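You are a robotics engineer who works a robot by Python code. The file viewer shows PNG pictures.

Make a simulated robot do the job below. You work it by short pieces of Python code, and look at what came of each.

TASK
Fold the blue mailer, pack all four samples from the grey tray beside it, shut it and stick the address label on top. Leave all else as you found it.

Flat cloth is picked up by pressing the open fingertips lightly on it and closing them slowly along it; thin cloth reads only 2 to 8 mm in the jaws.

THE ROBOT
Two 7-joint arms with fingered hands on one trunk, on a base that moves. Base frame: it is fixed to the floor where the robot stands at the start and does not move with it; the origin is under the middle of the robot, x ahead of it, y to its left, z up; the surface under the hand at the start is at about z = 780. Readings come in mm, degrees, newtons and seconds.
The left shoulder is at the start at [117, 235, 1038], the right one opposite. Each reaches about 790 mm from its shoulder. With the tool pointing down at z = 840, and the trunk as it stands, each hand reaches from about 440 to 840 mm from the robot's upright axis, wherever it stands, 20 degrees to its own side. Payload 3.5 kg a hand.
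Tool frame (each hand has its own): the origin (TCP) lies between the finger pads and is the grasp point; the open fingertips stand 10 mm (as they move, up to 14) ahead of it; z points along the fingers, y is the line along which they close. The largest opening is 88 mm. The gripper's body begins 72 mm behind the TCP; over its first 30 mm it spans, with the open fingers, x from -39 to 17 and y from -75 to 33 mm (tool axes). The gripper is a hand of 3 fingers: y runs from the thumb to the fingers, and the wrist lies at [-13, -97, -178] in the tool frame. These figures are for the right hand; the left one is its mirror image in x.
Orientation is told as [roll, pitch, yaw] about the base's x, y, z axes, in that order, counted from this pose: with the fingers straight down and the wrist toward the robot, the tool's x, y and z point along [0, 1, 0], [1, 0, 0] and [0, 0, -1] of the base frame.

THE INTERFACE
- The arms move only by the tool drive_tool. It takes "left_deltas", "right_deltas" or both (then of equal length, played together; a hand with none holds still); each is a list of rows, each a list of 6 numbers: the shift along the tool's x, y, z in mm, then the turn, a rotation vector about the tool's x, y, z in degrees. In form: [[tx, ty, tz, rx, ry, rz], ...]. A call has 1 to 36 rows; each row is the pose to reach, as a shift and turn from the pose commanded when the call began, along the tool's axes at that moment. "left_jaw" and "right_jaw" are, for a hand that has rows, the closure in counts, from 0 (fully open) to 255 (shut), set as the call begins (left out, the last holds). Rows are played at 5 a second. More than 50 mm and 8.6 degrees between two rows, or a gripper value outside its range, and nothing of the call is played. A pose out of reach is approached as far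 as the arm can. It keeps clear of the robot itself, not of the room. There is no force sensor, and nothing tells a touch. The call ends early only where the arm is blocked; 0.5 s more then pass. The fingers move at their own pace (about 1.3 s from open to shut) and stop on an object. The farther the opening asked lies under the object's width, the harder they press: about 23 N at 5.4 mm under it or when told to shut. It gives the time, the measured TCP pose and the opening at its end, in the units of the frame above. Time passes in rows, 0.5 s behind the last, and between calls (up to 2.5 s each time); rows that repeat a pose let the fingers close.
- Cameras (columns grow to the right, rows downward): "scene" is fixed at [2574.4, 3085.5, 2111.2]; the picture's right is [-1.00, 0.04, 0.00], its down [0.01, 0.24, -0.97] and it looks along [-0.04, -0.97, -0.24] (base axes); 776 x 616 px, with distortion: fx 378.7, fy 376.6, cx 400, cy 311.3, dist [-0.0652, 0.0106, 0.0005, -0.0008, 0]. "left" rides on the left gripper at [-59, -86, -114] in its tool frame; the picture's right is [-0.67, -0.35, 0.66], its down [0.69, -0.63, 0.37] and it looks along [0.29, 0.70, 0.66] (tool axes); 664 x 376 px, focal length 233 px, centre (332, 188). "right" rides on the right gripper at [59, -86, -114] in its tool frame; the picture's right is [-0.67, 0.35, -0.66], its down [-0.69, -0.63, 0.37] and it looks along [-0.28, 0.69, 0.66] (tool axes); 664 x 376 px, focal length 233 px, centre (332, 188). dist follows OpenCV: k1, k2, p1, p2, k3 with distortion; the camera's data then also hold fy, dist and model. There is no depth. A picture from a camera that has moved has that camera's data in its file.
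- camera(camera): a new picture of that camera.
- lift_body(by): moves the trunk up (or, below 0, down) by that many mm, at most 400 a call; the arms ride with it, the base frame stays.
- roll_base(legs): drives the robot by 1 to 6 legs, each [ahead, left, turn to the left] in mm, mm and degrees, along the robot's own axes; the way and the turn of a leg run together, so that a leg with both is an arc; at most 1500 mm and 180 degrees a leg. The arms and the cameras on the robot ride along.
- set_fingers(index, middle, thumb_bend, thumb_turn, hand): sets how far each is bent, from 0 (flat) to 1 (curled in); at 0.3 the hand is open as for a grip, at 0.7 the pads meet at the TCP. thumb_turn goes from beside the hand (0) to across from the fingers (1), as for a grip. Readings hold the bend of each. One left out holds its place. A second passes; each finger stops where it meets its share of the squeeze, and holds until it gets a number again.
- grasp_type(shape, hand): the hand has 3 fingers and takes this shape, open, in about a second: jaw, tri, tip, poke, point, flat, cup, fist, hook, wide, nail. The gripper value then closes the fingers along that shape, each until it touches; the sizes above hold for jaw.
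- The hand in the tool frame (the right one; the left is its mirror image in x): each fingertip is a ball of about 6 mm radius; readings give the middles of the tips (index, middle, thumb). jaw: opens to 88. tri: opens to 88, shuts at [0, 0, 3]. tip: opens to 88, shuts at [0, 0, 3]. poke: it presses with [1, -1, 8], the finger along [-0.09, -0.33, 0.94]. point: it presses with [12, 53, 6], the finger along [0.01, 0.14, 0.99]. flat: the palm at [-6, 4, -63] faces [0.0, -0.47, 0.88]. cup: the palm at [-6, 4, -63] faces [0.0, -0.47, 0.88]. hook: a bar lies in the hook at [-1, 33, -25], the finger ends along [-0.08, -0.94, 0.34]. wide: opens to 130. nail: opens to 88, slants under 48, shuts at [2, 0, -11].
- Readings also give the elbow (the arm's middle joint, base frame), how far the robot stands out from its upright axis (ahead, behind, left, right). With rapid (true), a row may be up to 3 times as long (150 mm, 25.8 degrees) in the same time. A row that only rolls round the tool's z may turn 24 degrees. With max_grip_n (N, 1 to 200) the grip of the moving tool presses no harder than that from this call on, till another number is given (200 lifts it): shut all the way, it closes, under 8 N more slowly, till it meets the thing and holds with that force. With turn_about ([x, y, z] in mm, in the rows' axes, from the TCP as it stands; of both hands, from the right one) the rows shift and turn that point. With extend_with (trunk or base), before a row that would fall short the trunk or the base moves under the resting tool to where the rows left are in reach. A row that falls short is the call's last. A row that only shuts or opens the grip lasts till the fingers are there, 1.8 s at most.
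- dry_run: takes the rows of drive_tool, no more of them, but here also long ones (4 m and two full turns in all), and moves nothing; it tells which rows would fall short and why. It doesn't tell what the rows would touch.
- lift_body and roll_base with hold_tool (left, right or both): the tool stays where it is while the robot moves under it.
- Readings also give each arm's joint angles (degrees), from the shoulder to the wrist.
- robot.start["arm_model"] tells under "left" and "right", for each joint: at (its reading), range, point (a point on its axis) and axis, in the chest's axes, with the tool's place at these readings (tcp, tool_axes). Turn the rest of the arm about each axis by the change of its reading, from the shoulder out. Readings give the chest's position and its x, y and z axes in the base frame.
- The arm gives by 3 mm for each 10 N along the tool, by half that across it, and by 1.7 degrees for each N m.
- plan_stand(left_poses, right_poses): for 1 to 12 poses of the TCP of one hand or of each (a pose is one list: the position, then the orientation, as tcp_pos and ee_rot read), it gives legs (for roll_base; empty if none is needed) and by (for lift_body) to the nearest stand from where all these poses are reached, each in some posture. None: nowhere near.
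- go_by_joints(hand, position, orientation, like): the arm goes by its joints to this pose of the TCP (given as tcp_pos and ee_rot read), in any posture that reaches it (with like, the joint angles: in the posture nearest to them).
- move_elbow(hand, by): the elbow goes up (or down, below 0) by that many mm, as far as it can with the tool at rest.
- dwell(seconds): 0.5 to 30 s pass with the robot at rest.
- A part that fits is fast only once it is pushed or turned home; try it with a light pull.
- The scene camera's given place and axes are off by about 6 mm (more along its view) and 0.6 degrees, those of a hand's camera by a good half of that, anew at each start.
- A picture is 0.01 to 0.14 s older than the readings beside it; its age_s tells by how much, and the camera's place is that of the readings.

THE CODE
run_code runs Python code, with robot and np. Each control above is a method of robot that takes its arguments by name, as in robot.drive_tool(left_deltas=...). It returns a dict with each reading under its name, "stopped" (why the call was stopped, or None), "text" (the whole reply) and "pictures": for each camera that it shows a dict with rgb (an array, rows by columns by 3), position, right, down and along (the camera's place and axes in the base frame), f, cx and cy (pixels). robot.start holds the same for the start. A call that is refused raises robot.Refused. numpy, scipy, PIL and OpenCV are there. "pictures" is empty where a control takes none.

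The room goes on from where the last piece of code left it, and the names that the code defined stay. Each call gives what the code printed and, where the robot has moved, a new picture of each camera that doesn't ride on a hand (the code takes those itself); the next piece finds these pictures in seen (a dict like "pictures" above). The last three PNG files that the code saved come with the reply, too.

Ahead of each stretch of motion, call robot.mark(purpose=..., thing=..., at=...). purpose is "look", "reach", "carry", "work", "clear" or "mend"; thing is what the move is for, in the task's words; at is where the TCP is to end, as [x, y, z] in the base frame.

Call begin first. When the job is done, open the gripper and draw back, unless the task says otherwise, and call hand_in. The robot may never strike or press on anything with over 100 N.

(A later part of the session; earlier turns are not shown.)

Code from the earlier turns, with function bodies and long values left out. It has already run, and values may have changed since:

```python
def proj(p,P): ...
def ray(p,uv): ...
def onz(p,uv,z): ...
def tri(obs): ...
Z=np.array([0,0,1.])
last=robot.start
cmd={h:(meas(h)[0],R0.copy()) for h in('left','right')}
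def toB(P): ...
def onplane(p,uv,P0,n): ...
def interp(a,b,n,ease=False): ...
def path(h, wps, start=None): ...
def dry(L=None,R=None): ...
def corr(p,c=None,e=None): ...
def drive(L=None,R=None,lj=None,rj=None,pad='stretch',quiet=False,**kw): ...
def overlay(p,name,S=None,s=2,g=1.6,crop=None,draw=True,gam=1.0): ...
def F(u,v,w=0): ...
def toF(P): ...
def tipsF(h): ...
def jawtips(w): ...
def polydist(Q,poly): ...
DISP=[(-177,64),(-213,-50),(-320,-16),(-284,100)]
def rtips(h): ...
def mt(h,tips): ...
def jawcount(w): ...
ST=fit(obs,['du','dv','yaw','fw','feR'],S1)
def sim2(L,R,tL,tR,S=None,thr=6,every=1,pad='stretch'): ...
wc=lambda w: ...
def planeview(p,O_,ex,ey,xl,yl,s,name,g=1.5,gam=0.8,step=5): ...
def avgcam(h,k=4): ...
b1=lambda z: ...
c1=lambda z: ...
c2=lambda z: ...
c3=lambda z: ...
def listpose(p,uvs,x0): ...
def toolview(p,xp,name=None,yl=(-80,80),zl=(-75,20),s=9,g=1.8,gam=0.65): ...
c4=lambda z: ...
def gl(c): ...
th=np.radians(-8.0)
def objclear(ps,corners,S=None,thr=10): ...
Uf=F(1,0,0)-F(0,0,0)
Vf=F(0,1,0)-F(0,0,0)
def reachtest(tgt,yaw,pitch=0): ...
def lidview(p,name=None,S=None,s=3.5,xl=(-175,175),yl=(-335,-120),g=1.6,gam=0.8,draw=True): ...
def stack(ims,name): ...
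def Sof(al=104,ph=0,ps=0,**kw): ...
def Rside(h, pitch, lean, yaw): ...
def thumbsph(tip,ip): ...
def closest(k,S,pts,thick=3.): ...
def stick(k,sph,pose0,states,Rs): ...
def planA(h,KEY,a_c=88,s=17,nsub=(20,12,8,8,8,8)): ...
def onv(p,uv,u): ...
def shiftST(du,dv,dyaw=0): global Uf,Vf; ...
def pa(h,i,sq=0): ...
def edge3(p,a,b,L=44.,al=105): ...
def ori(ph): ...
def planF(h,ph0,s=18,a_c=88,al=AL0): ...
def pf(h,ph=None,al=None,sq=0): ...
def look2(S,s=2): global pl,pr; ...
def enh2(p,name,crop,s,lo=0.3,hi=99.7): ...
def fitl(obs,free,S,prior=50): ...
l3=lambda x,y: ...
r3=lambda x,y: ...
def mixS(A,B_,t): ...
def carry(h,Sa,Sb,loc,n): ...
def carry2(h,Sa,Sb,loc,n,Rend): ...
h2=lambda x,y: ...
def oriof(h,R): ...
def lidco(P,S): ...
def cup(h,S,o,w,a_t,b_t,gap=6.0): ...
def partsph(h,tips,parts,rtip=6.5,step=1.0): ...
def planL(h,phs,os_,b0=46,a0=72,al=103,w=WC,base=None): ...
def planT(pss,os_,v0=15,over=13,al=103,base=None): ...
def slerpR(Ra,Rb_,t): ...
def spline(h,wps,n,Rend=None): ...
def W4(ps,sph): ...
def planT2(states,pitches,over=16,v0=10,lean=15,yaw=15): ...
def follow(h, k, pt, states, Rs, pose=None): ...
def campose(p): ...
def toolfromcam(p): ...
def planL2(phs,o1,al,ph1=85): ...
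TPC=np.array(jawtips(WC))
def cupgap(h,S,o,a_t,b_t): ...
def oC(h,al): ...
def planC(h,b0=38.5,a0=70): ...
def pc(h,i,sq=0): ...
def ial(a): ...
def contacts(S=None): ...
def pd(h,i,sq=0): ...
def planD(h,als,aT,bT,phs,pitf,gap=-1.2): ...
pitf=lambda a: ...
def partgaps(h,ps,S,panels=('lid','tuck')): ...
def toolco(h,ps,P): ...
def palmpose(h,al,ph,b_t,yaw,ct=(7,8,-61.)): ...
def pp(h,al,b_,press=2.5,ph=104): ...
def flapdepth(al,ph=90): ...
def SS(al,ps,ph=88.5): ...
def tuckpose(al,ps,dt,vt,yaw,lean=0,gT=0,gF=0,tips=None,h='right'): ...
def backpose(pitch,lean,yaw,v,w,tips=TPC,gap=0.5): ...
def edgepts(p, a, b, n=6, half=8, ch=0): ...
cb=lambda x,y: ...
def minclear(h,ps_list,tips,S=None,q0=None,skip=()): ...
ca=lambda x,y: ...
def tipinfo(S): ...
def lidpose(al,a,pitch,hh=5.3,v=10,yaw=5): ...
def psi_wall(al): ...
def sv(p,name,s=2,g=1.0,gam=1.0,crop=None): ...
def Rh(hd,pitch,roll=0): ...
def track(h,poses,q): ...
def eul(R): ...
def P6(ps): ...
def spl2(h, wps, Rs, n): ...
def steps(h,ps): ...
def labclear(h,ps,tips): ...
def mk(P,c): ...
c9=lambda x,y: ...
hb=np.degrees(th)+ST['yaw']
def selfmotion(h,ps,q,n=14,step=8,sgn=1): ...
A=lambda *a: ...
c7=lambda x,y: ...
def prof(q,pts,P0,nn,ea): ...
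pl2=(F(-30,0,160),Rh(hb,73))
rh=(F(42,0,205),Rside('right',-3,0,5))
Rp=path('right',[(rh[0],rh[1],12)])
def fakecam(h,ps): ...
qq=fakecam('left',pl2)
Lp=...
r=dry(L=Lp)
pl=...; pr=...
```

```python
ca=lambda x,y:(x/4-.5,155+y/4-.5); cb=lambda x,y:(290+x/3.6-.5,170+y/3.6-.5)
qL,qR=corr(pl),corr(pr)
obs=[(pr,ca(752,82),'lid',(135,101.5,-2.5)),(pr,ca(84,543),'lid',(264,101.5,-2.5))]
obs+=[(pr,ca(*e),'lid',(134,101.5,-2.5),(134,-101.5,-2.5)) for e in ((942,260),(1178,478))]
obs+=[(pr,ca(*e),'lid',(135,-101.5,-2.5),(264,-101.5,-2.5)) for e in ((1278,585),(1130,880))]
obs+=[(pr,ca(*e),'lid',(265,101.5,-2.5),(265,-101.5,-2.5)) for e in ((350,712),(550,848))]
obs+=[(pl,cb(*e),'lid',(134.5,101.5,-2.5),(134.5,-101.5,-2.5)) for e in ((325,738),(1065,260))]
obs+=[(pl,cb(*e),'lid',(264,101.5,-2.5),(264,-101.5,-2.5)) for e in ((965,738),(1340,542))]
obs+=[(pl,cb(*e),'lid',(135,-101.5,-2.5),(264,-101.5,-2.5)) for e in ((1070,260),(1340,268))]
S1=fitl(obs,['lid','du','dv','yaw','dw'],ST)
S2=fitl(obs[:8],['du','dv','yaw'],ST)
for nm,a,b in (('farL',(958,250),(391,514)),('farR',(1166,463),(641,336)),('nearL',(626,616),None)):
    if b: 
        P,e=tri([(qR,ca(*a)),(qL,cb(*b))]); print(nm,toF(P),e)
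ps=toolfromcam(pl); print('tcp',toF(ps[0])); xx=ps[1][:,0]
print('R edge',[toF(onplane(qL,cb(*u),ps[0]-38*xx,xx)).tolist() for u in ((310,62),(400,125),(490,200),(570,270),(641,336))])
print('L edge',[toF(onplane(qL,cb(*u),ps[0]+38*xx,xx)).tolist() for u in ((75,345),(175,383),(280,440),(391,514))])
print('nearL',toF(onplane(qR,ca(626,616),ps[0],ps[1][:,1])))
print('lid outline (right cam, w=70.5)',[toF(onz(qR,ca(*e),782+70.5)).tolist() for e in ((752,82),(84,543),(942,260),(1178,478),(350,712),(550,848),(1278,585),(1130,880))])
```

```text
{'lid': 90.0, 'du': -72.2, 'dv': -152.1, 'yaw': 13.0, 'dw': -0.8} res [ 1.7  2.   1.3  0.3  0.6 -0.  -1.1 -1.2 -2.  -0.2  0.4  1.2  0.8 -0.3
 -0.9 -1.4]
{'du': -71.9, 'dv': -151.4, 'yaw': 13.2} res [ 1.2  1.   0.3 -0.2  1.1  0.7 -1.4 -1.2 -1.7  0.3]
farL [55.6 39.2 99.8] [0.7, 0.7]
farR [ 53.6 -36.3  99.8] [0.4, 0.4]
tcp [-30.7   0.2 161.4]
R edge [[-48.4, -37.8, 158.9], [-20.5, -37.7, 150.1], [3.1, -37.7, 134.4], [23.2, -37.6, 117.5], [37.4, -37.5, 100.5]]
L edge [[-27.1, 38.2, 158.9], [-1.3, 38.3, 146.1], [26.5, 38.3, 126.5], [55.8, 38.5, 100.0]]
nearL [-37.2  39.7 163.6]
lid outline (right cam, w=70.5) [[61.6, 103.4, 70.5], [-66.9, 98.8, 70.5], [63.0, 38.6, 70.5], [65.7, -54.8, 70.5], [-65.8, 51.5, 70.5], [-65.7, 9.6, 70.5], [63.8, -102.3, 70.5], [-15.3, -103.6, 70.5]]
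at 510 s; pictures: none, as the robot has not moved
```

```python
FL_=tri([(qR,ca(958,250)),(qL,cb(391,514))])[0]; FR_=tri([(qR,ca(1166,463)),(qL,cb(641,336))])[0]
ST.update(du=-71.9,dv=-151.6,yaw=13.2,lid=90,tuck=90); shiftST(0,0); hb=np.degrees(th)+ST['yaw']
print('far',toF(FL_),toF(FR_),'right cam only',toF(onz(qR,ca(958,250),FL_[2])),toF(onz(qR,ca(1166,463),FL_[2])),'nearL',toF(onz(qR,ca(626,616),782+162.5)))
print('lid',[toF(onz(qR,ca(*e),782+70.5))[:2].tolist() for e in ((752,82),(84,543),(942,260),(1178,478),(350,712),(550,848),(1278,585),(1130,880))])
print('cmd',toF(cmd['left'][0]),eul(cmd['left'][1]).round(1),hb)
FC=(FL_+FR_)/2; ft=cmd['left'][1].T@(FC-cmd['left'][0]); print('far centre in tool',ft.round(1))
UF=57.8; dh=0.8   # far edge target, extra heading
def laypose(h,pitch,run):
    R_=Rh(hb+dh,pitch); return (F(UF-run,0,70.8+h)-R_@np.array([0,-0.7,2.5]),R_)
# run now
pin=cmd['left'][0]+cmd['left'][1]@np.array([0,-0.7,2.5]); print('run',toF(FC)-toF(pin))
seq=[(78,73,82.3),(68,73,82.3),(60,73,82.5),(52,72.5,88),(44,71.5,92.3),(36,70.5,95.6),(29,69.5,97.9),(23,68.5,99.3)]
Lp=[laypose(*s) for s in seq]
T14=np.array(jawtips(14))
def presspose(uf,w,pitch=0,tips=T14,v=0):
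    R_=Rside('right',pitch,0,0); return (F(uf,v,w)-R_@np.array([-1.8,tips[0][1],tips[0][2]]),R_)
r2=presspose(UF-10,108); Rp=interp(cmd['right'],r2,8)
sim2(Lp,Rp,jawtips(0),T14,thr=25,every=1)
dry(L=Lp); print([toF(p[0]).tolist() for p in Lp])
```

```text
far [57.9 38.9 99.8] [ 54.1 -36.5  99.8] right cam only [57.6 39.6 99.8] [ 54.2 -36.9  99.8] nearL [-34.8  41.6 162.5]
lid [[65.5, 103.0], [-63.1, 101.5], [65.3, 38.2], [65.8, -55.3], [-63.1, 54.2], [-64.1, 12.3], [62.7, -102.7], [-16.5, -102.1]]
cmd [-28.6   1.8 160. ] [ -0.  -73.    3.8] 5.199999999999999
far centre in tool [  1.4 -32.8  98.5]
run [ 82.4  -0.6 -58.8]
0 L {}  R {}  (47.4, 'mid', 'thb')
1 L {}  R {}  (45.2, 'mid', 'thb')
2 L {}  R {}  (42.1, 'mid', 'thb')
3 L {}  R {}  (42.8, 'idx', 'thb')
4 L {'thb-lid': 23.2, 'thb-tuck': 24.9}  R {}  (42.7, 'idx', 'thb')
5 L {'thb-fw': 20.5, 'thb-lid': 15.6, 'thb-tuck': 16.5}  R {}  (42.0, 'idx', 'thb')
6 L {'thb-fw': 14.0, 'thb-lid': 8.9, 'thb-tuck': 9.4}  R {}  (40.3, 'idx', 'thb')
7 L {'thb-fw': 8.9, 'thb-lid': 3.2, 'idx-lid': 24.4, 'mid-lid': 24.4, 'thb-tuck': 3.5, 'fore-TABLE': 24.4, 'wrist-TABLE': 24.4}  R {}  (37.8, 'idx', 'thb')
every row is in reach
left fingertips at the last pose, as now bent (base frame): [[551.0, -78.0, 880.0], [549.0, -66.0, 880.0], [546.0, -75.0, 873.0]]
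[[-26.7, -0.0, 150.2], [-26.7, -0.0, 140.2], [-26.9, -0.0, 132.2], [-32.4, -0.0, 124.2], [-36.6, -0.0, 116.3], [-39.9, -0.0, 108.3], [-42.2, -0.0, 101.3], [-43.6, -0.0, 95.4]]
at 510 s; pictures: scene
```

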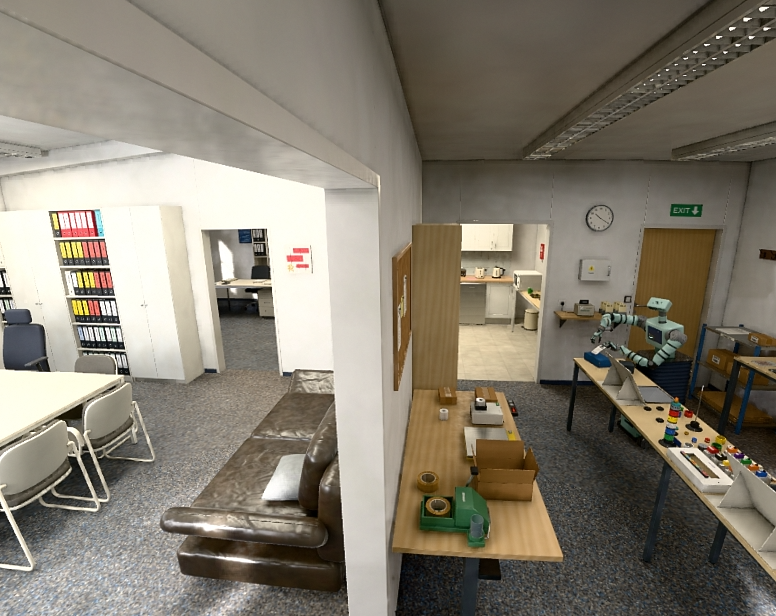

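```python
UF=58.2
seq=[(78,73,82.3),(68,73,82.3),(60,73,82.5),(53,72.5,87.3),(46,72,91.2),(39,71,94.3),(32,70,96.9),(26,69,98.6)]
Lp=[laypose(*s) for s in seq]; r2=presspose(UF-10,106); Rp=interp(cmd['right'],r2,8)
robot.mark(purpose='carry',thing='address label',at=Lp[-1][0].round().tolist())
drive(L=Lp,R=Rp,rj=jawcount(14)); print(rtips('left').round(1),rtips('right').round(1),tipsF('left'),tipsF('right'))
pl=avgcam('left'); pr=avgcam('right'); overlay(pl,'l.png',ST,s=2,draw=False,g=1.2,gam=0.9); overlay(pr,'r.png',ST,s=2,draw=False,g=1.1,gam=0.9)
```

```text
{"left joints allow a turn about the tool's z of": [100.0, -30.0], "right joints allow a turn about the tool's z of": [90.0, -100.0]}
t 512.1
left B [-115.2 -161.1  100. ] err(B) [-1.9  0.2  1.7] aerr [-0.  -0.2  0. ] w 0.0 tips [[-111.1, -163.7, 102.0], [-114.2, -150.8, 102.1], [-115.3, -160.5, 95.4]] q [43.0, -1.0, -59.0, 78.0, 74.0, 90.0, -116.0] elb [233.0, 182.0, 866.0]
right B [ -37.4 -142.6  109.8] err(B) [ 0.5 -0.8  1. ] aerr [-0.2 -0.3  0.2] w 15.6 tips [[-26.8, -135.2, 106.9], [-23.1, -148.1, 107.3], [-51.1, -146.3, 107.5]] q [88.0, 42.0, -75.0, 86.0, 74.0, -78.0, 89.0] elb [373.0, -330.0, 1108.0]
[[ 3.5  3.   2.4]
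 [-9.8  3.2  2.5]
 [-0.6 -4.3  1.7]] [[  4.8  12.    2.9]
 [ -8.7  12.6   2.6]
 [ -0.4 -14.2   2.2]] [[-41.0, -2.8, 102.0], [-41.0, 10.5, 102.1], [-44.3, 1.2, 95.4]] [[47.6, 5.7, 106.9], [48.3, -7.8, 107.3], [21.4, 0.4, 107.5]]
at 512 s; pictures: scene, l.png, r.png
```

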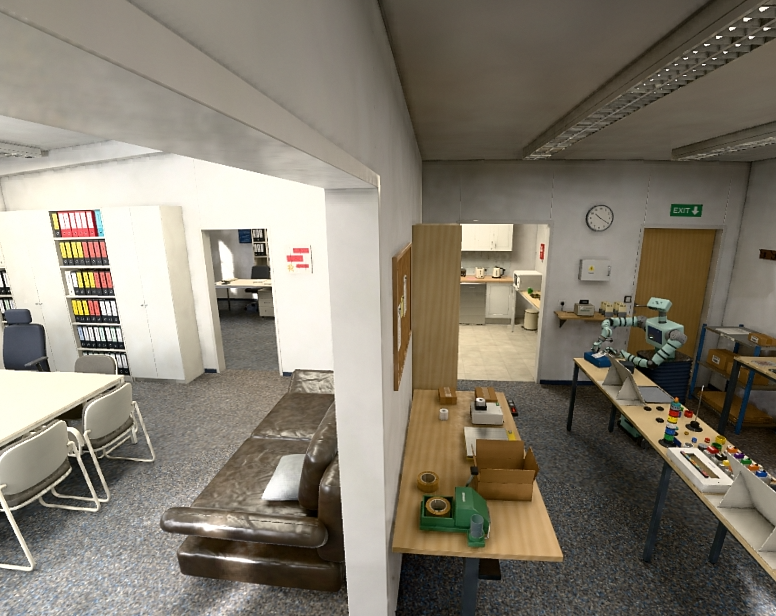

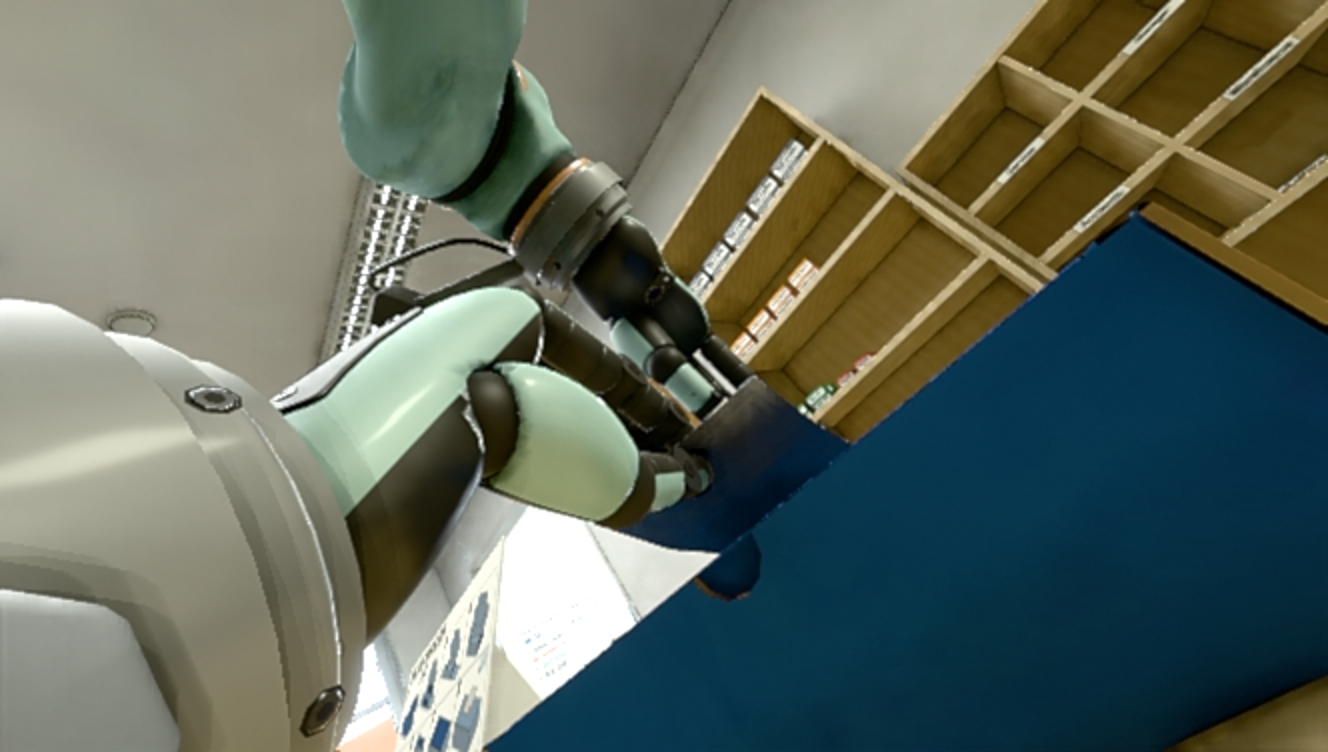

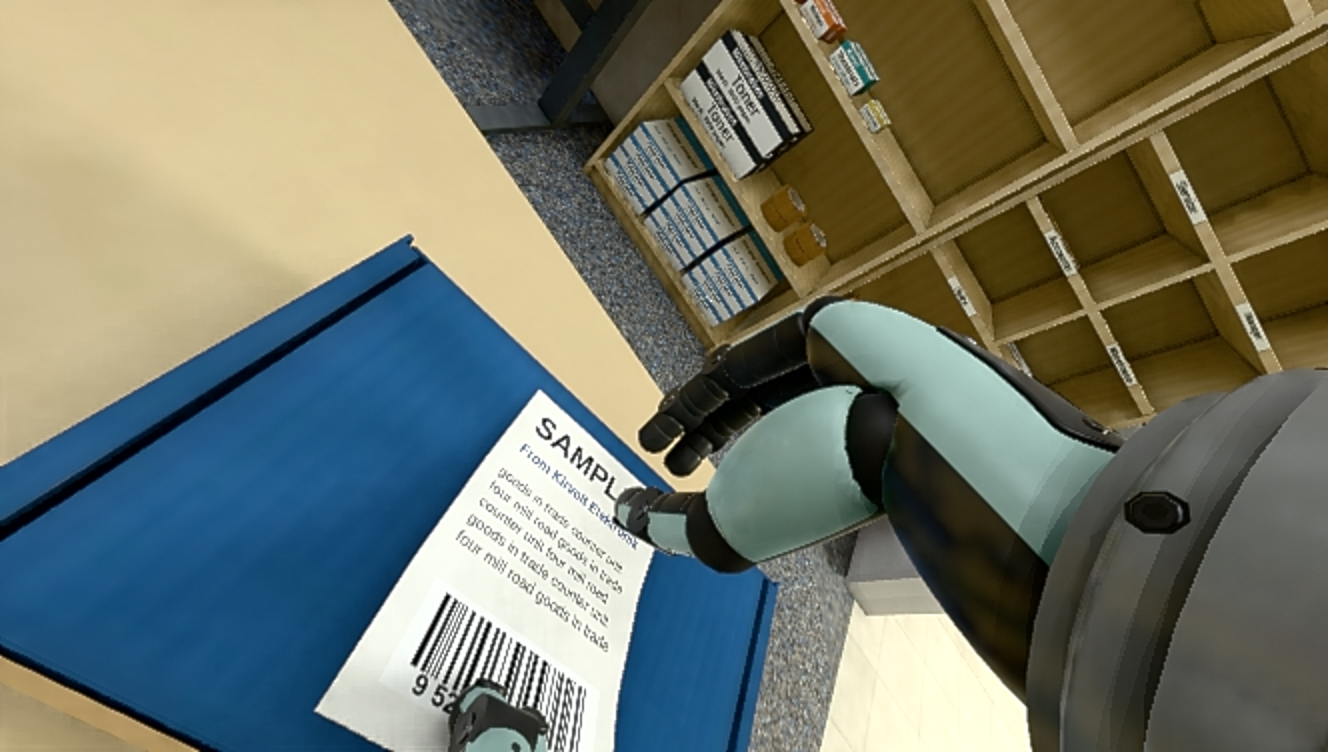

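```python
qR=corr(pr); qL=corr(pl)
planeview(pr,F(0,0,70.7),-Vf,-Uf,(-120,120),(-80,80),5,'a.png',g=1.1,gam=0.9,step=10)
print('far edge',[toF(onz(qR,h2(*e),782+71)).tolist() for e in ((540,390),(620,466))],'lid back',[toF(onz(qR,h2(*e),782+70.5)).tolist() for e in ((426,260),(560,385),(765,578))])
ps=toolfromcam(pl); xx=ps[1][:,0]
print('L edge',[toF(onplane(qL,h2(*u),ps[0]+38*xx,xx)).tolist() for u in ((618,530),(650,541),(680,549),(718,552))])
```

```text
far edge [[56.7, 42.3, 71.0], [55.7, -3.4, 71.0]] lid back [[65.2, 104.4, 70.5], [65.4, 37.3, 70.5], [64.9, -101.3, 70.5]]
L edge [[-41.7, 38.4, 98.1], [-27.6, 38.6, 90.6], [-11.9, 38.8, 83.6], [14.9, 39.1, 76.1]]
at 512 s; pictures: a.png
```

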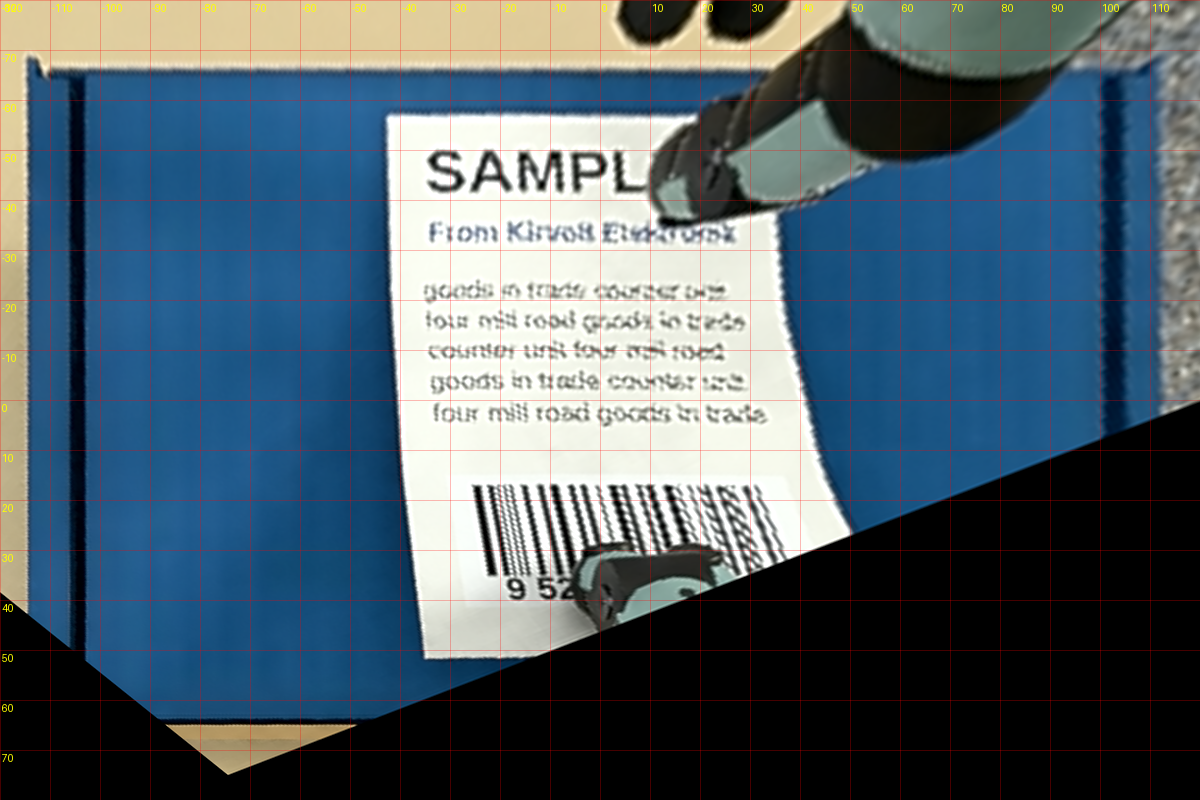

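```python
r3=presspose(46.5,73.5,v=2)
robot.mark(purpose='work',thing='address label',at=r3[0].round().tolist())
drive(R=[presspose(47.5,92,v=1),presspose(46.5,81,v=2),presspose(46.5,76,v=2),r3]); print(rtips('right').round(1),tipsF('right'))
pr=avgcam('right'); overlay(pr,'r.png',ST,s=2,draw=False,g=1.1,gam=0.9)
planeview(pr,F(0,0,70.7),-Vf,-Uf,(-120,120),(-80,80),5,'a.png',g=1.1,gam=0.9,step=10)
```

```text
{"right joints allow a turn about the tool's z of": [90.0, -100.0]}
t 513.3
right B [ -39.9 -141.4   78.5] err(B) [ 0.1 -1.2  2.2] aerr [-0.2 -0.2  0.2] w 15.8 tips [[-29.3, -134.0, 75.6], [-25.6, -147.0, 76.0], [-53.6, -145.1, 76.3]] q [85.0, 40.0, -76.0, 85.0, 70.0, -76.0, 89.0] elb [370.0, -327.0, 1084.0]
[[  4.8  12.    2.9]
 [ -8.7  12.6   2.6]
 [ -0.4 -14.2   2.2]] [[45.5, 7.4, 75.6], [46.1, -6.1, 76.0], [19.3, 2.1, 76.3]]
at 513 s; pictures: scene, r.png, a.png
```

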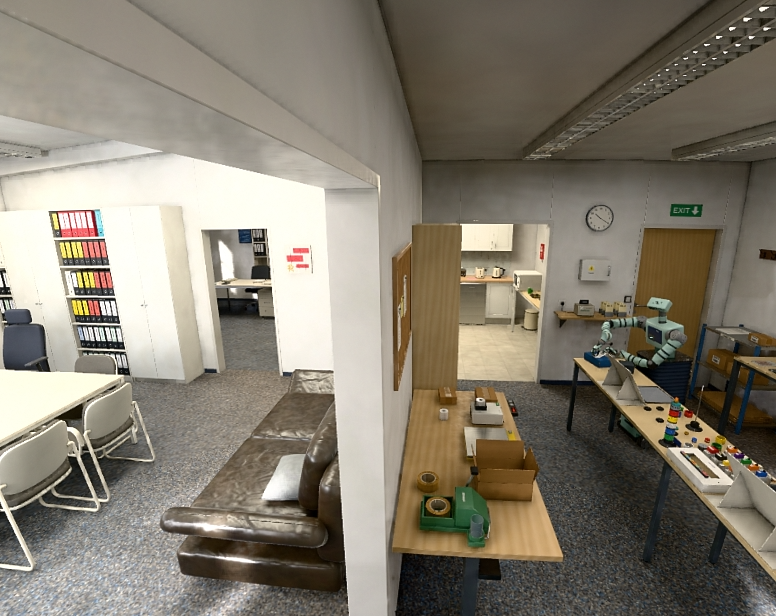

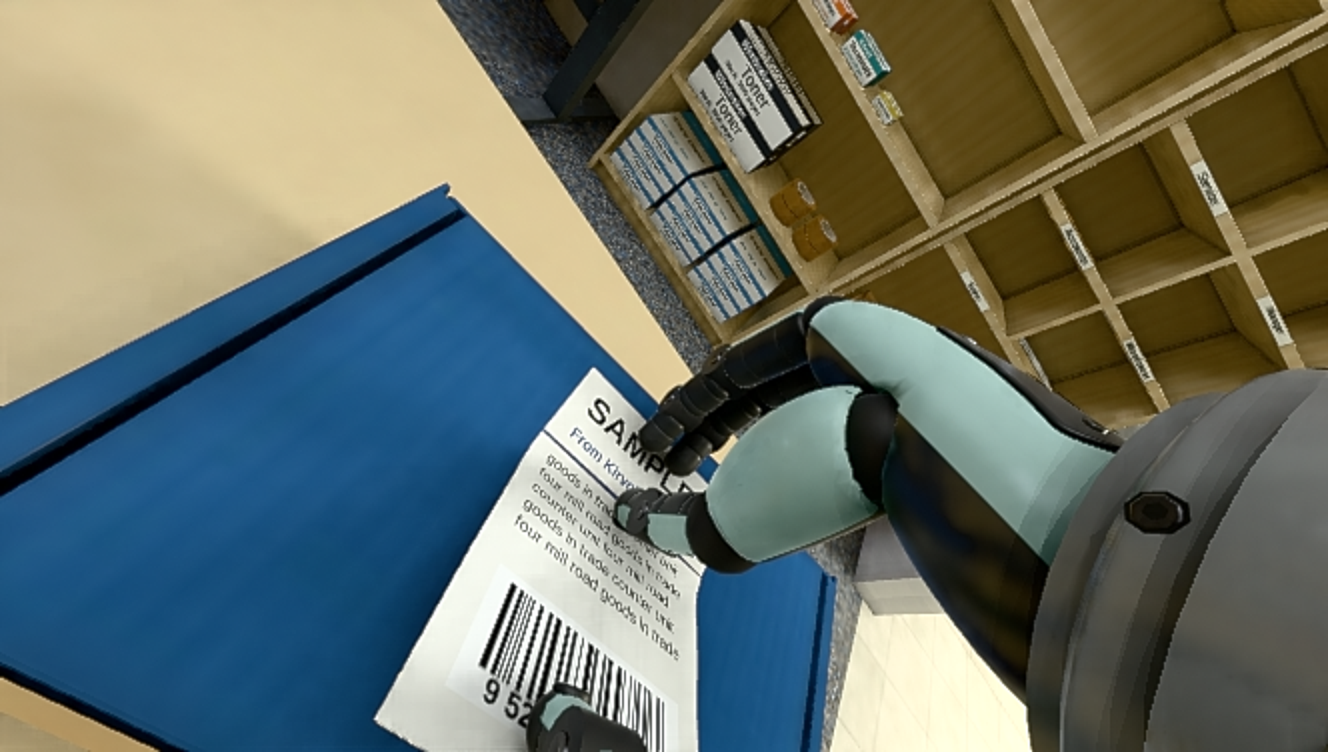

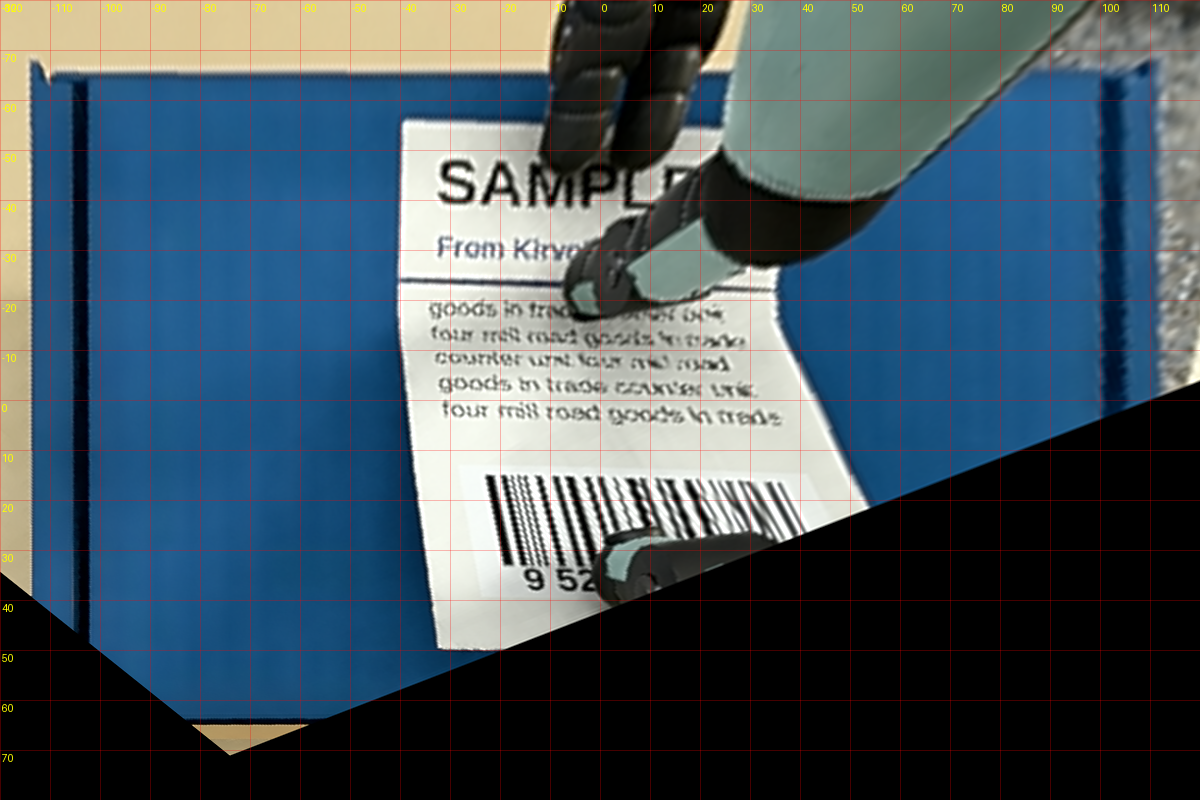

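```python
p_,R_=cmd['left']
Lp=[(p_+du*Uf+dz*Z,R_) for du,dz in ((0,1.5),(-3,3),(-11,4),(-23,5),(-38,8),(-52,13))]
r4=presspose(46.5,71.5,v=2)
print(minclear('left',Lp,jawtips(16))[0])
robot.mark(purpose='clear',thing='address label',at=Lp[-1][0].round().tolist())
drive(L=Lp,R=[r4],lj=wc(17),pad='hold'); print(rtips('right').round(1),tipsF('right'),rtips('left').round(1))
pl=avgcam('left'); pr=avgcam('right'); overlay(pl,'l.png',ST,s=2,draw=False,g=1.2,gam=0.9); overlay(pr,'r.png',ST,s=2,draw=False,g=1.1,gam=0.9)
planeview(pr,F(0,0,70.7),-Vf,-Uf,(-120,120),(-80,80),5,'a.png',g=1.1,gam=0.9,step=10)
```

```text
[('thb-lid', 1.2), ('thb-lid', 2.9), ('thb-lid', 7.3), ('thb-lid', 13.9), ('thb-lid', 23.7), ('-', 30)]
{"left joints allow a turn about the tool's z of": [100.0, -20.0], "right joints allow a turn about the tool's z of": [90.0, -100.0]}
t 515.0
left B [-165.2 -173.5  114.3] err(B) [-1.3 -0.3  3. ] aerr [ 0.1 -0.3  0.3] w 21.1 tips [[-155.8, -176.7, 125.9], [-160.5, -162.5, 126.1], [-169.0, -175.5, 97.6]] q [39.0, -1.0, -64.0, 88.0, 70.0, 97.0, -126.0] elb [215.0, 188.0, 852.0]
right B [ -40.4 -139.7   78.5] err(B) [-0.4  0.5  4.2] aerr [ 0.  -0.1  0.2] w 14.6 tips [[-30.2, -131.9, 74.3], [-26.1, -145.2, 75.9], [-54.2, -141.9, 75.9]] q [85.0, 40.0, -76.0, 85.0, 70.0, -76.0, 89.0] elb [373.0, -322.0, 1085.0]
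[[  5.2  11.7   4.2]
 [ -8.7  12.6   2.6]
 [  1.  -14.    2.6]] [[45.1, 9.6, 74.3], [46.1, -4.3, 75.9], [19.4, 5.4, 75.9]] [[  5.4  13.8   3.6]
 [ -9.5  13.6   2.6]
 [  1.  -17.1   2. ]]
at 515 s; pictures: scene, l.png, r.png, a.png
```

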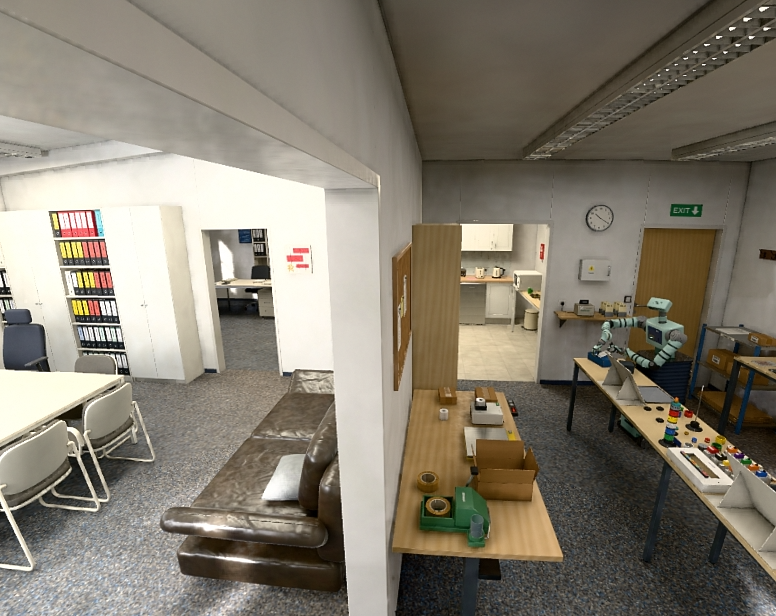

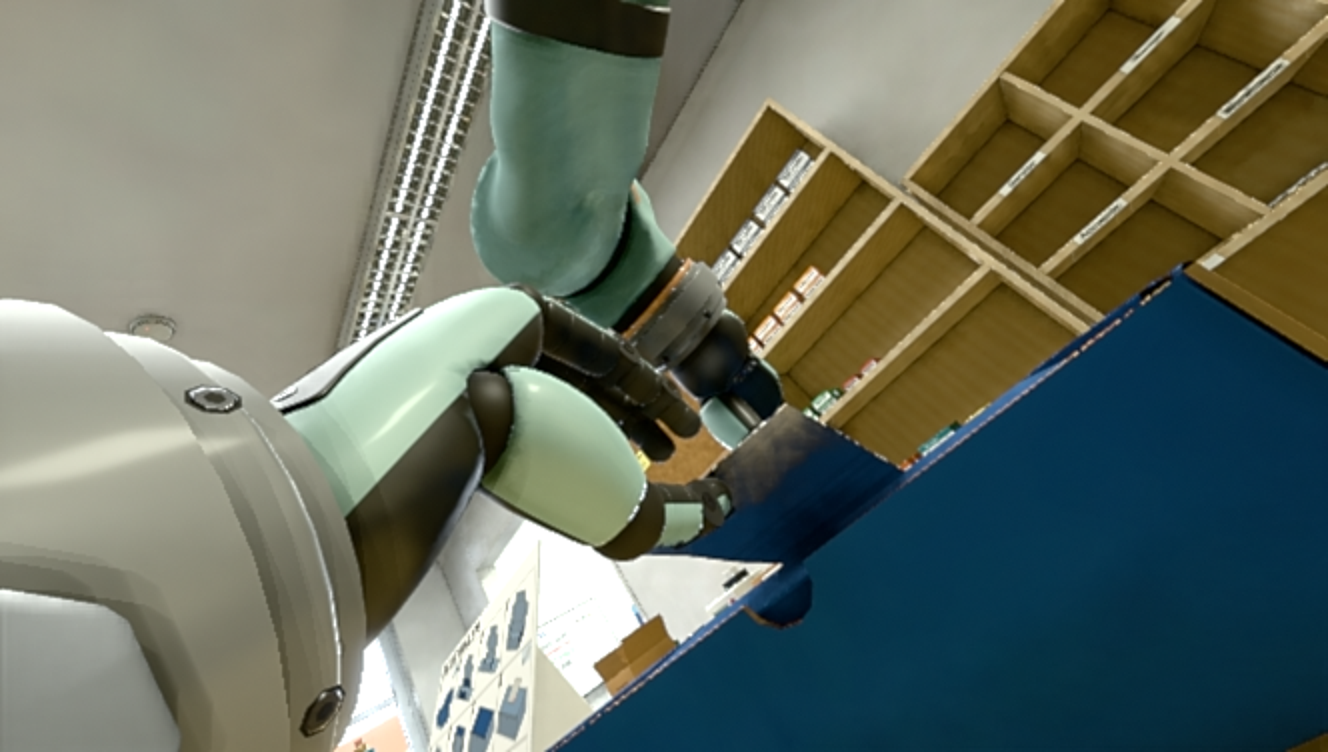

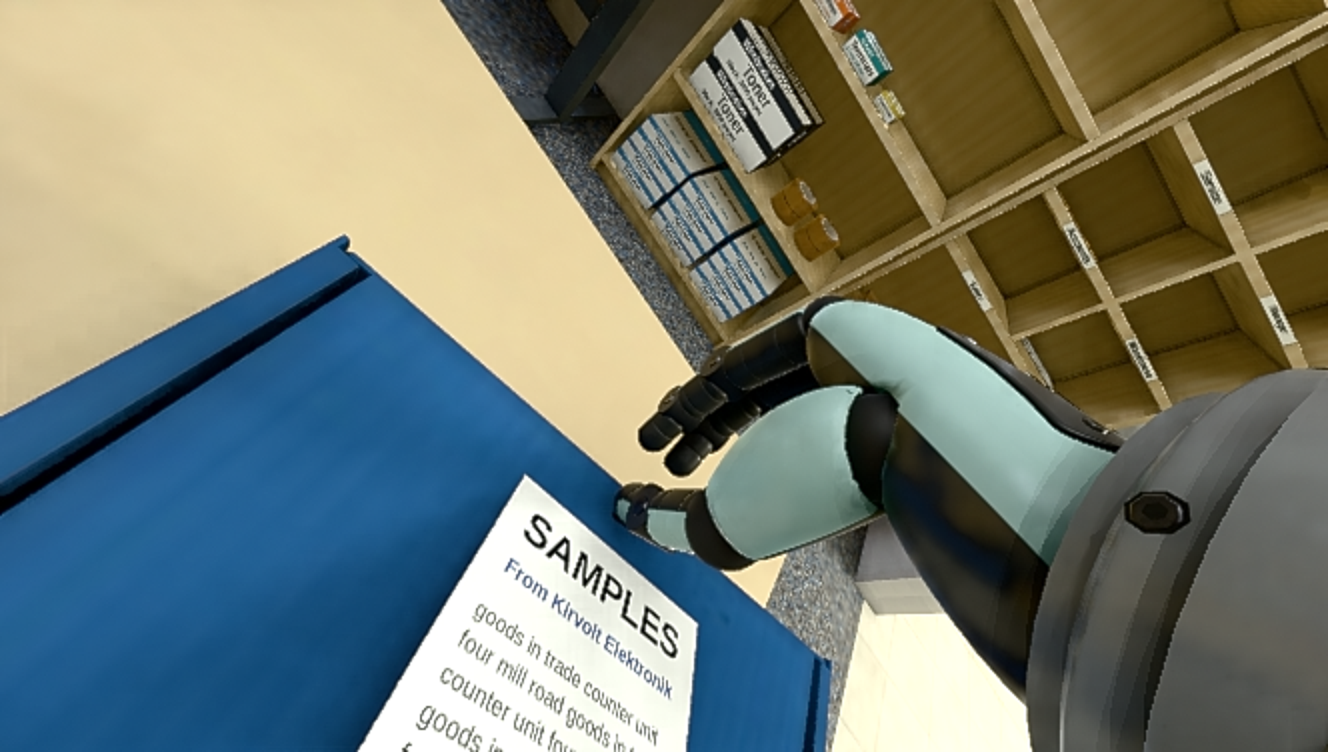

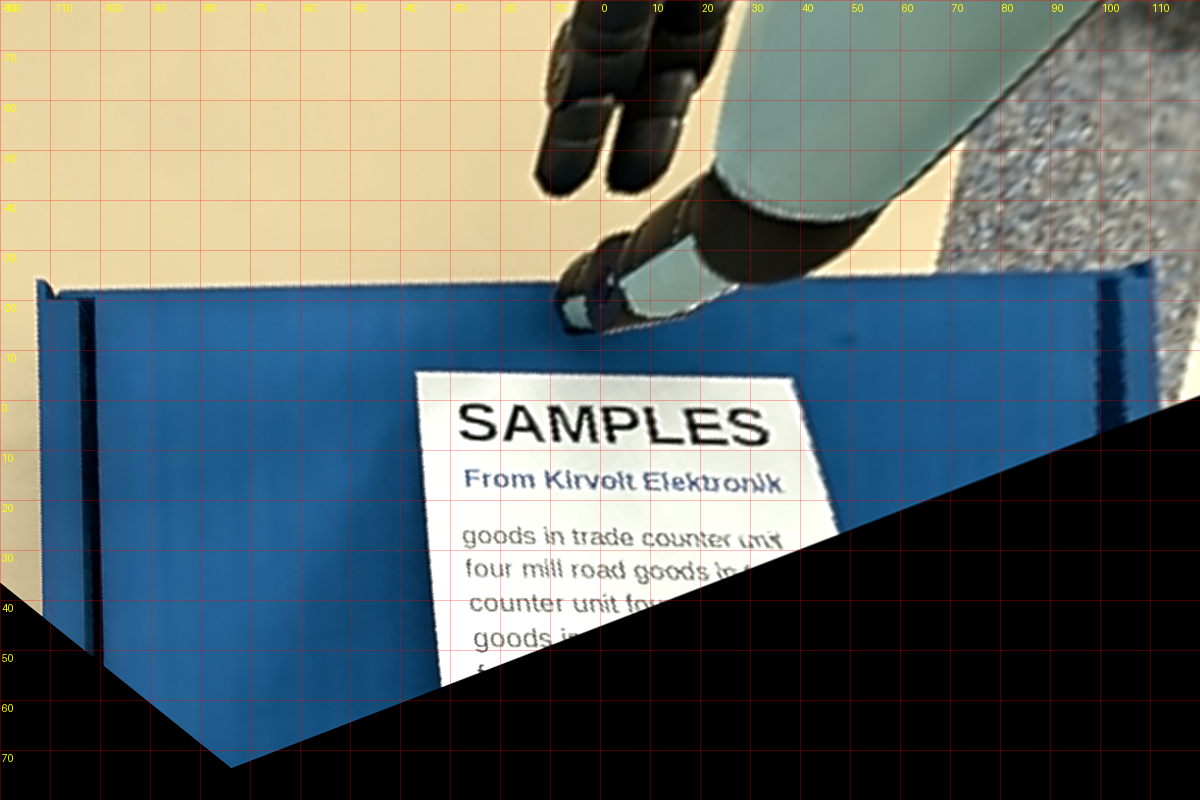

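```python
print(r['text'] if isinstance(r,dict) else '')
qR=corr(pr); qL=corr(pl)
overlay(pl,'a.png',ST,s=7,crop=(300,180,480,325),draw=False,g=1.6,gam=0.6)
overlay(pl,'b.png',ST,s=3.4,crop=(270,110,664,376),draw=False,g=1.6,gam=0.6)
print('lid',[toF(onz(qR,h2(*e),782+70.5))[:2].tolist() for e in ((372,274),(612,478),(820,660),(0,512))],'label',[toF(onz(qR,h2(*e),782+71))[:2].tolist() for e in ((526,476),(697,622))])
```

```text
every row is in reach
left fingertips at the last pose, as now bent (base frame): [[565.0, -79.0, 945.0], [564.0, -64.0, 945.0], [561.0, -73.0, 938.0]]
lid [[21.0, 101.4], [23.5, 13.2], [25.1, -103.2], [-52.7, 99.8]] label [[5.3, 36.5], [4.5, -37.3]]
at 515 s; pictures: a.png, b.png
```

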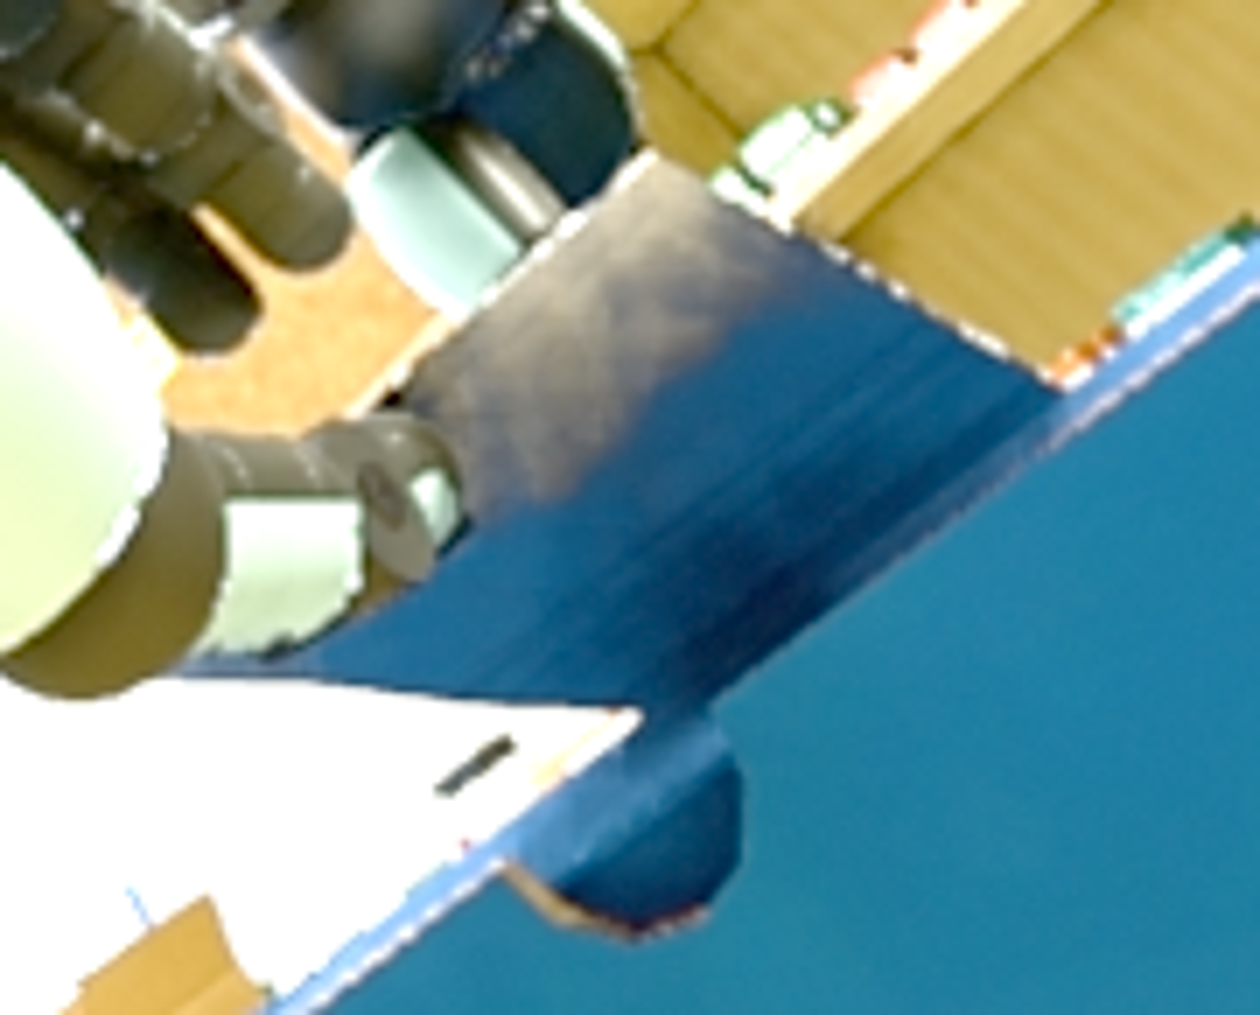

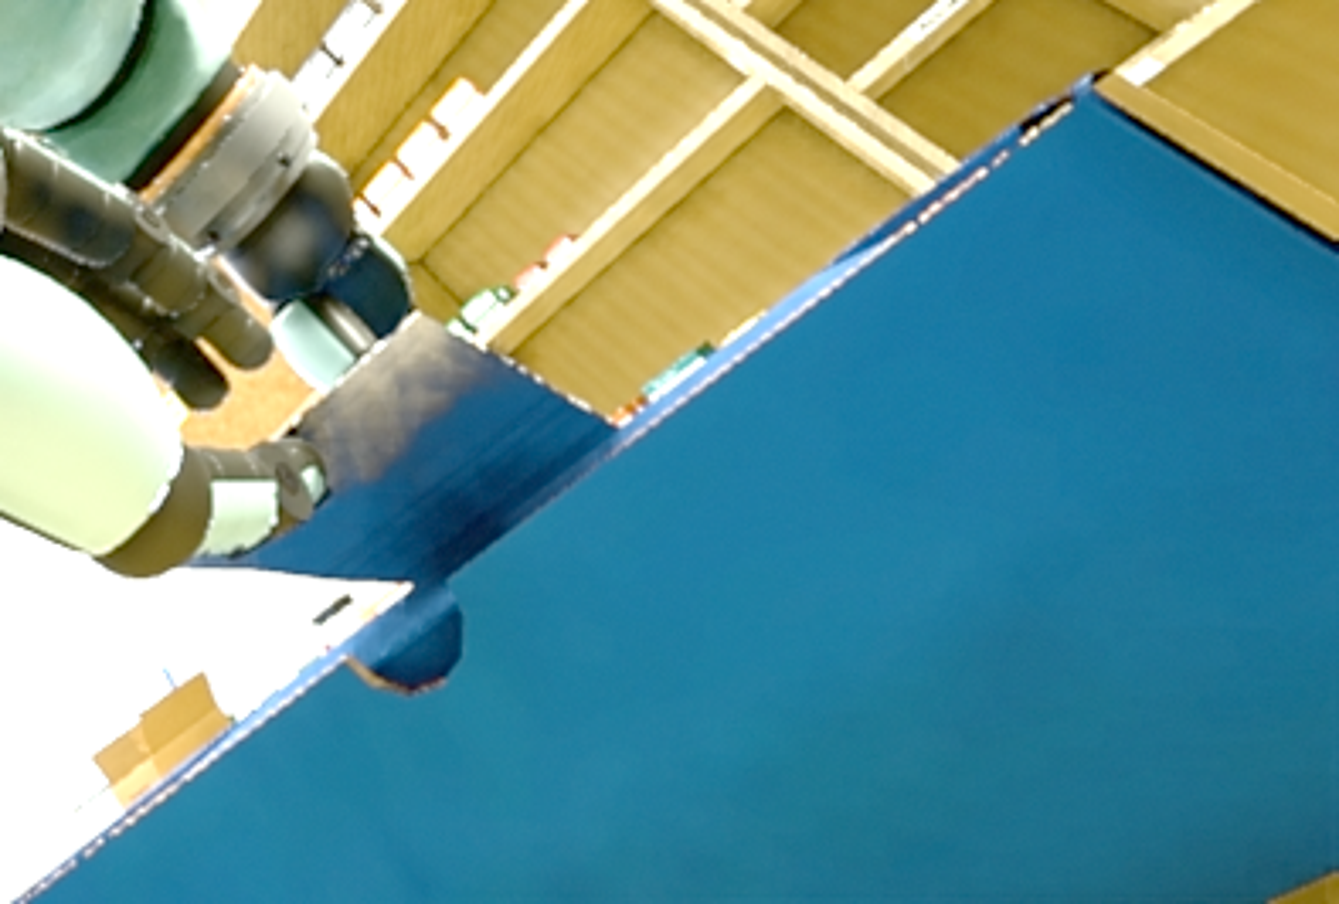

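```python
ca=lambda x,y:(300+x/7-.5,180+y/7-.5); cb=lambda x,y:(270+x/3.4-.5,110+y/3.4-.5)
obs=[(pr,h2(372,274),'lid',(135,101.5,-2.5))]+[(pr,h2(*e),'lid',(134,101.5,-2.5),(134,-101.5,-2.5)) for e in ((612,478),(815,657))]+[(pr,h2(0,512),'lid',(135,101.5,-2.5),(264,101.5,-2.5))]
obs+=[(pl,ca(505,868),'fw',(-134,11,-2.5)),(pl,ca(712,715),'fw',(-134,-11,-2.5)),(pl,cb(1075,103),'fw',(-134,-109,-2.5)),(pl,cb(25,903),'fw',(-134,109,-2.5),(-134,-109,-2.5))]
obs+=[(pl,cb(*e),'fw',(-66,109,-2.5),(-66,-109,-2.5)) for e in ((1268,902),(1338,872))]
S0=dict(ST); S0['du']-=41; S0['dv']-=9
S1=fitl(obs,['du','dv','yaw','fw','lid'],S0); S2=fitl(obs,['du','dv','yaw','fw','dw'],S0)
Sold=dict(ST); ST.update({k:S2[k] for k in ('du','dv','yaw')}); shiftST(0,0); hb=np.degrees(th)+ST['yaw']
cT=[toB(F(u,v,0))[:2].round().tolist() for u,v in ((68,113),(-69,113),(-69,-113),(68,-113))]; print('corners T',cT,'to dispenser',polydist(np.array(cT),DISP).round(1),polydist(np.array(DISP,float),cT).round(1))
ps=toolfromcam(pl); xx=ps[1][:,0]; toT=lambda P:(ps[1].T@(P-ps[0])).round(1).tolist()
print('thumb',toF(ps[0]+ps[1]@mt('left',rtips('left'))[2]))
Le=[onplane(qL,ca(*u),ps[0]+38*xx,xx) for u in ((170,675),(330,683),(480,700),(640,712))]; print('L edge',[toF(P).tolist() for P in Le],[toT(P) for P in Le])
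d1=ray(qL,ca(652,150)); d2=ray(qL,ca(400,392)); nrm=np.cross(d1,d2); nrm/=np.linalg.norm(nrm)
# near edge: where the label's line meets the plane of sight
a_,b_=Le[1],Le[0]; t=((qL['position']-a_)@nrm)/((b_-a_)@nrm); NE=a_+t*(b_-a_); print('near edge',toF(NE),toT(NE))
print('far',[toF(onz(qR,h2(*e),782+70.5)).tolist() for e in ((526,476),(697,622))],'lid back',[toF(onz(qR,h2(*e),782+70.5))[:2].tolist() for e in ((372,274),(612,478),(815,657))],'right tips',tipsF('right'))
```

```text
{'du': -110.3, 'dv': -162.6, 'yaw': 15.4, 'fw': 89.7, 'lid': 87.6} res [ 0.1 -1.1  3.2  6.3  0.1  1.1  1.8  2.5  0.2  1.4  3.1 -2.3 -3.1 -2.6]
{'du': -112.2, 'dv': -163.1, 'yaw': 15.1, 'fw': 90.2, 'dw': 1.6} res [-0.4 -0.7  2.   4.6  1.6 -2.   0.1 -0.8 -1.6 -1.1 -0.3  0.5 -1.8 -1.4]
corners T [[-76.0, -36.0], [-208.0, -72.0], [-149.0, -290.0], [-17.0, -255.0]] to dispenser [126.4  22.6 248.4 283.6] [123.1  22.5 125.2 188. ]
thumb [-58.4   2.5  97. ]
L edge [[-42.5, 41.2, 100.3], [-14.7, 40.7, 92.7], [16.7, 40.1, 82.7], [61.3, 39.2, 69.6]] [[38.0, -8.6, 15.0], [38.0, -5.9, 43.7], [38.0, -4.1, 76.6], [38.0, -0.6, 123.0]]
near edge [-51.6  41.4 102.8] [38.0, -9.5, 5.6]
far [[48.7, 36.8, 70.5], [45.5, -37.3, 70.5]] lid back [[66.2, 101.3], [65.9, 13.0], [63.3, -100.0]] right tips [[87.4, 8.8, 74.3], [87.9, -5.1, 75.9], [61.6, 5.4, 75.9]]
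at 515 s; pictures: none, as the robot has not moved
```

```python
FRc=onz(qR,h2(697,622),782+71); FLc=onz(qR,h2(526,476),782+71)
d=ray(qL,ca(652,150))
for t in np.arange(110,150,5):
    P=qL['position']+t*d; print(t,toF(P),toT(P),'len',round(float(np.linalg.norm(P-FRc)),1))
print('far-left seen from left',proj(qL,FLc)[0],ca(640,712),'far-right',proj(qL,FRc)[0],ca(1060,390))
print(tri([(qR,h2(697,622)),(qL,ca(1060,390))]),toF(tri([(qR,h2(697,622)),(qL,ca(1060,390))])[0]),toF(tri([(qR,h2(526,476)),(qL,ca(640,712))])[0]))
print('label sides from right cam, if plane',[toF(onplane(qR,h2(*e),FLc,np.cross(Vf,(Uf*108-32*Z))/112.6)).tolist() for e in ((440,615),(358,750),(692,690),(688,750))])
```

```text
110 [-88.5 -38.   96.9] [-42.1, -27.6, -25.4] len 136.2
115 [-83.7 -37.4  98. ] [-41.4, -24.8, -21.3] len 131.7
120 [-78.8 -36.7  99.1] [-40.6, -22.1, -17.1] len 127.2
125 [-74.  -36.1 100.3] [-39.9, -19.3, -13.0] len 122.8
130 [-69.2 -35.5 101.4] [-39.2, -16.6, -8.9] len 118.4
135 [-64.3 -34.9 102.5] [-38.5, -13.8, -4.8] len 114.0
140 [-59.5 -34.2 103.6] [-37.8, -11.0, -0.7] len 109.8
145 [-54.7 -33.6 104.8] [-37.0, -8.3, 3.4] len 105.5
far-left seen from left [388.40275213 281.42874637] (390.92857142857144, 281.2142857142857) far-right [447.72118898 235.43614267] (450.92857142857144, 235.21428571428572)
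(array([ 600.69599819, -111.67260773,  851.30937329]), [0.3, 0.3]) [ 46.1 -38.7  69.3] [49.6 35.8 69.4]
label sides from right cam, if plane [[8.7, 38.9, 82.8], [-13.3, 39.8, 89.3], [25.7, -35.8, 77.8], [12.1, -36.0, 81.8]]
at 515 s; pictures: none, as the robot has not moved
```

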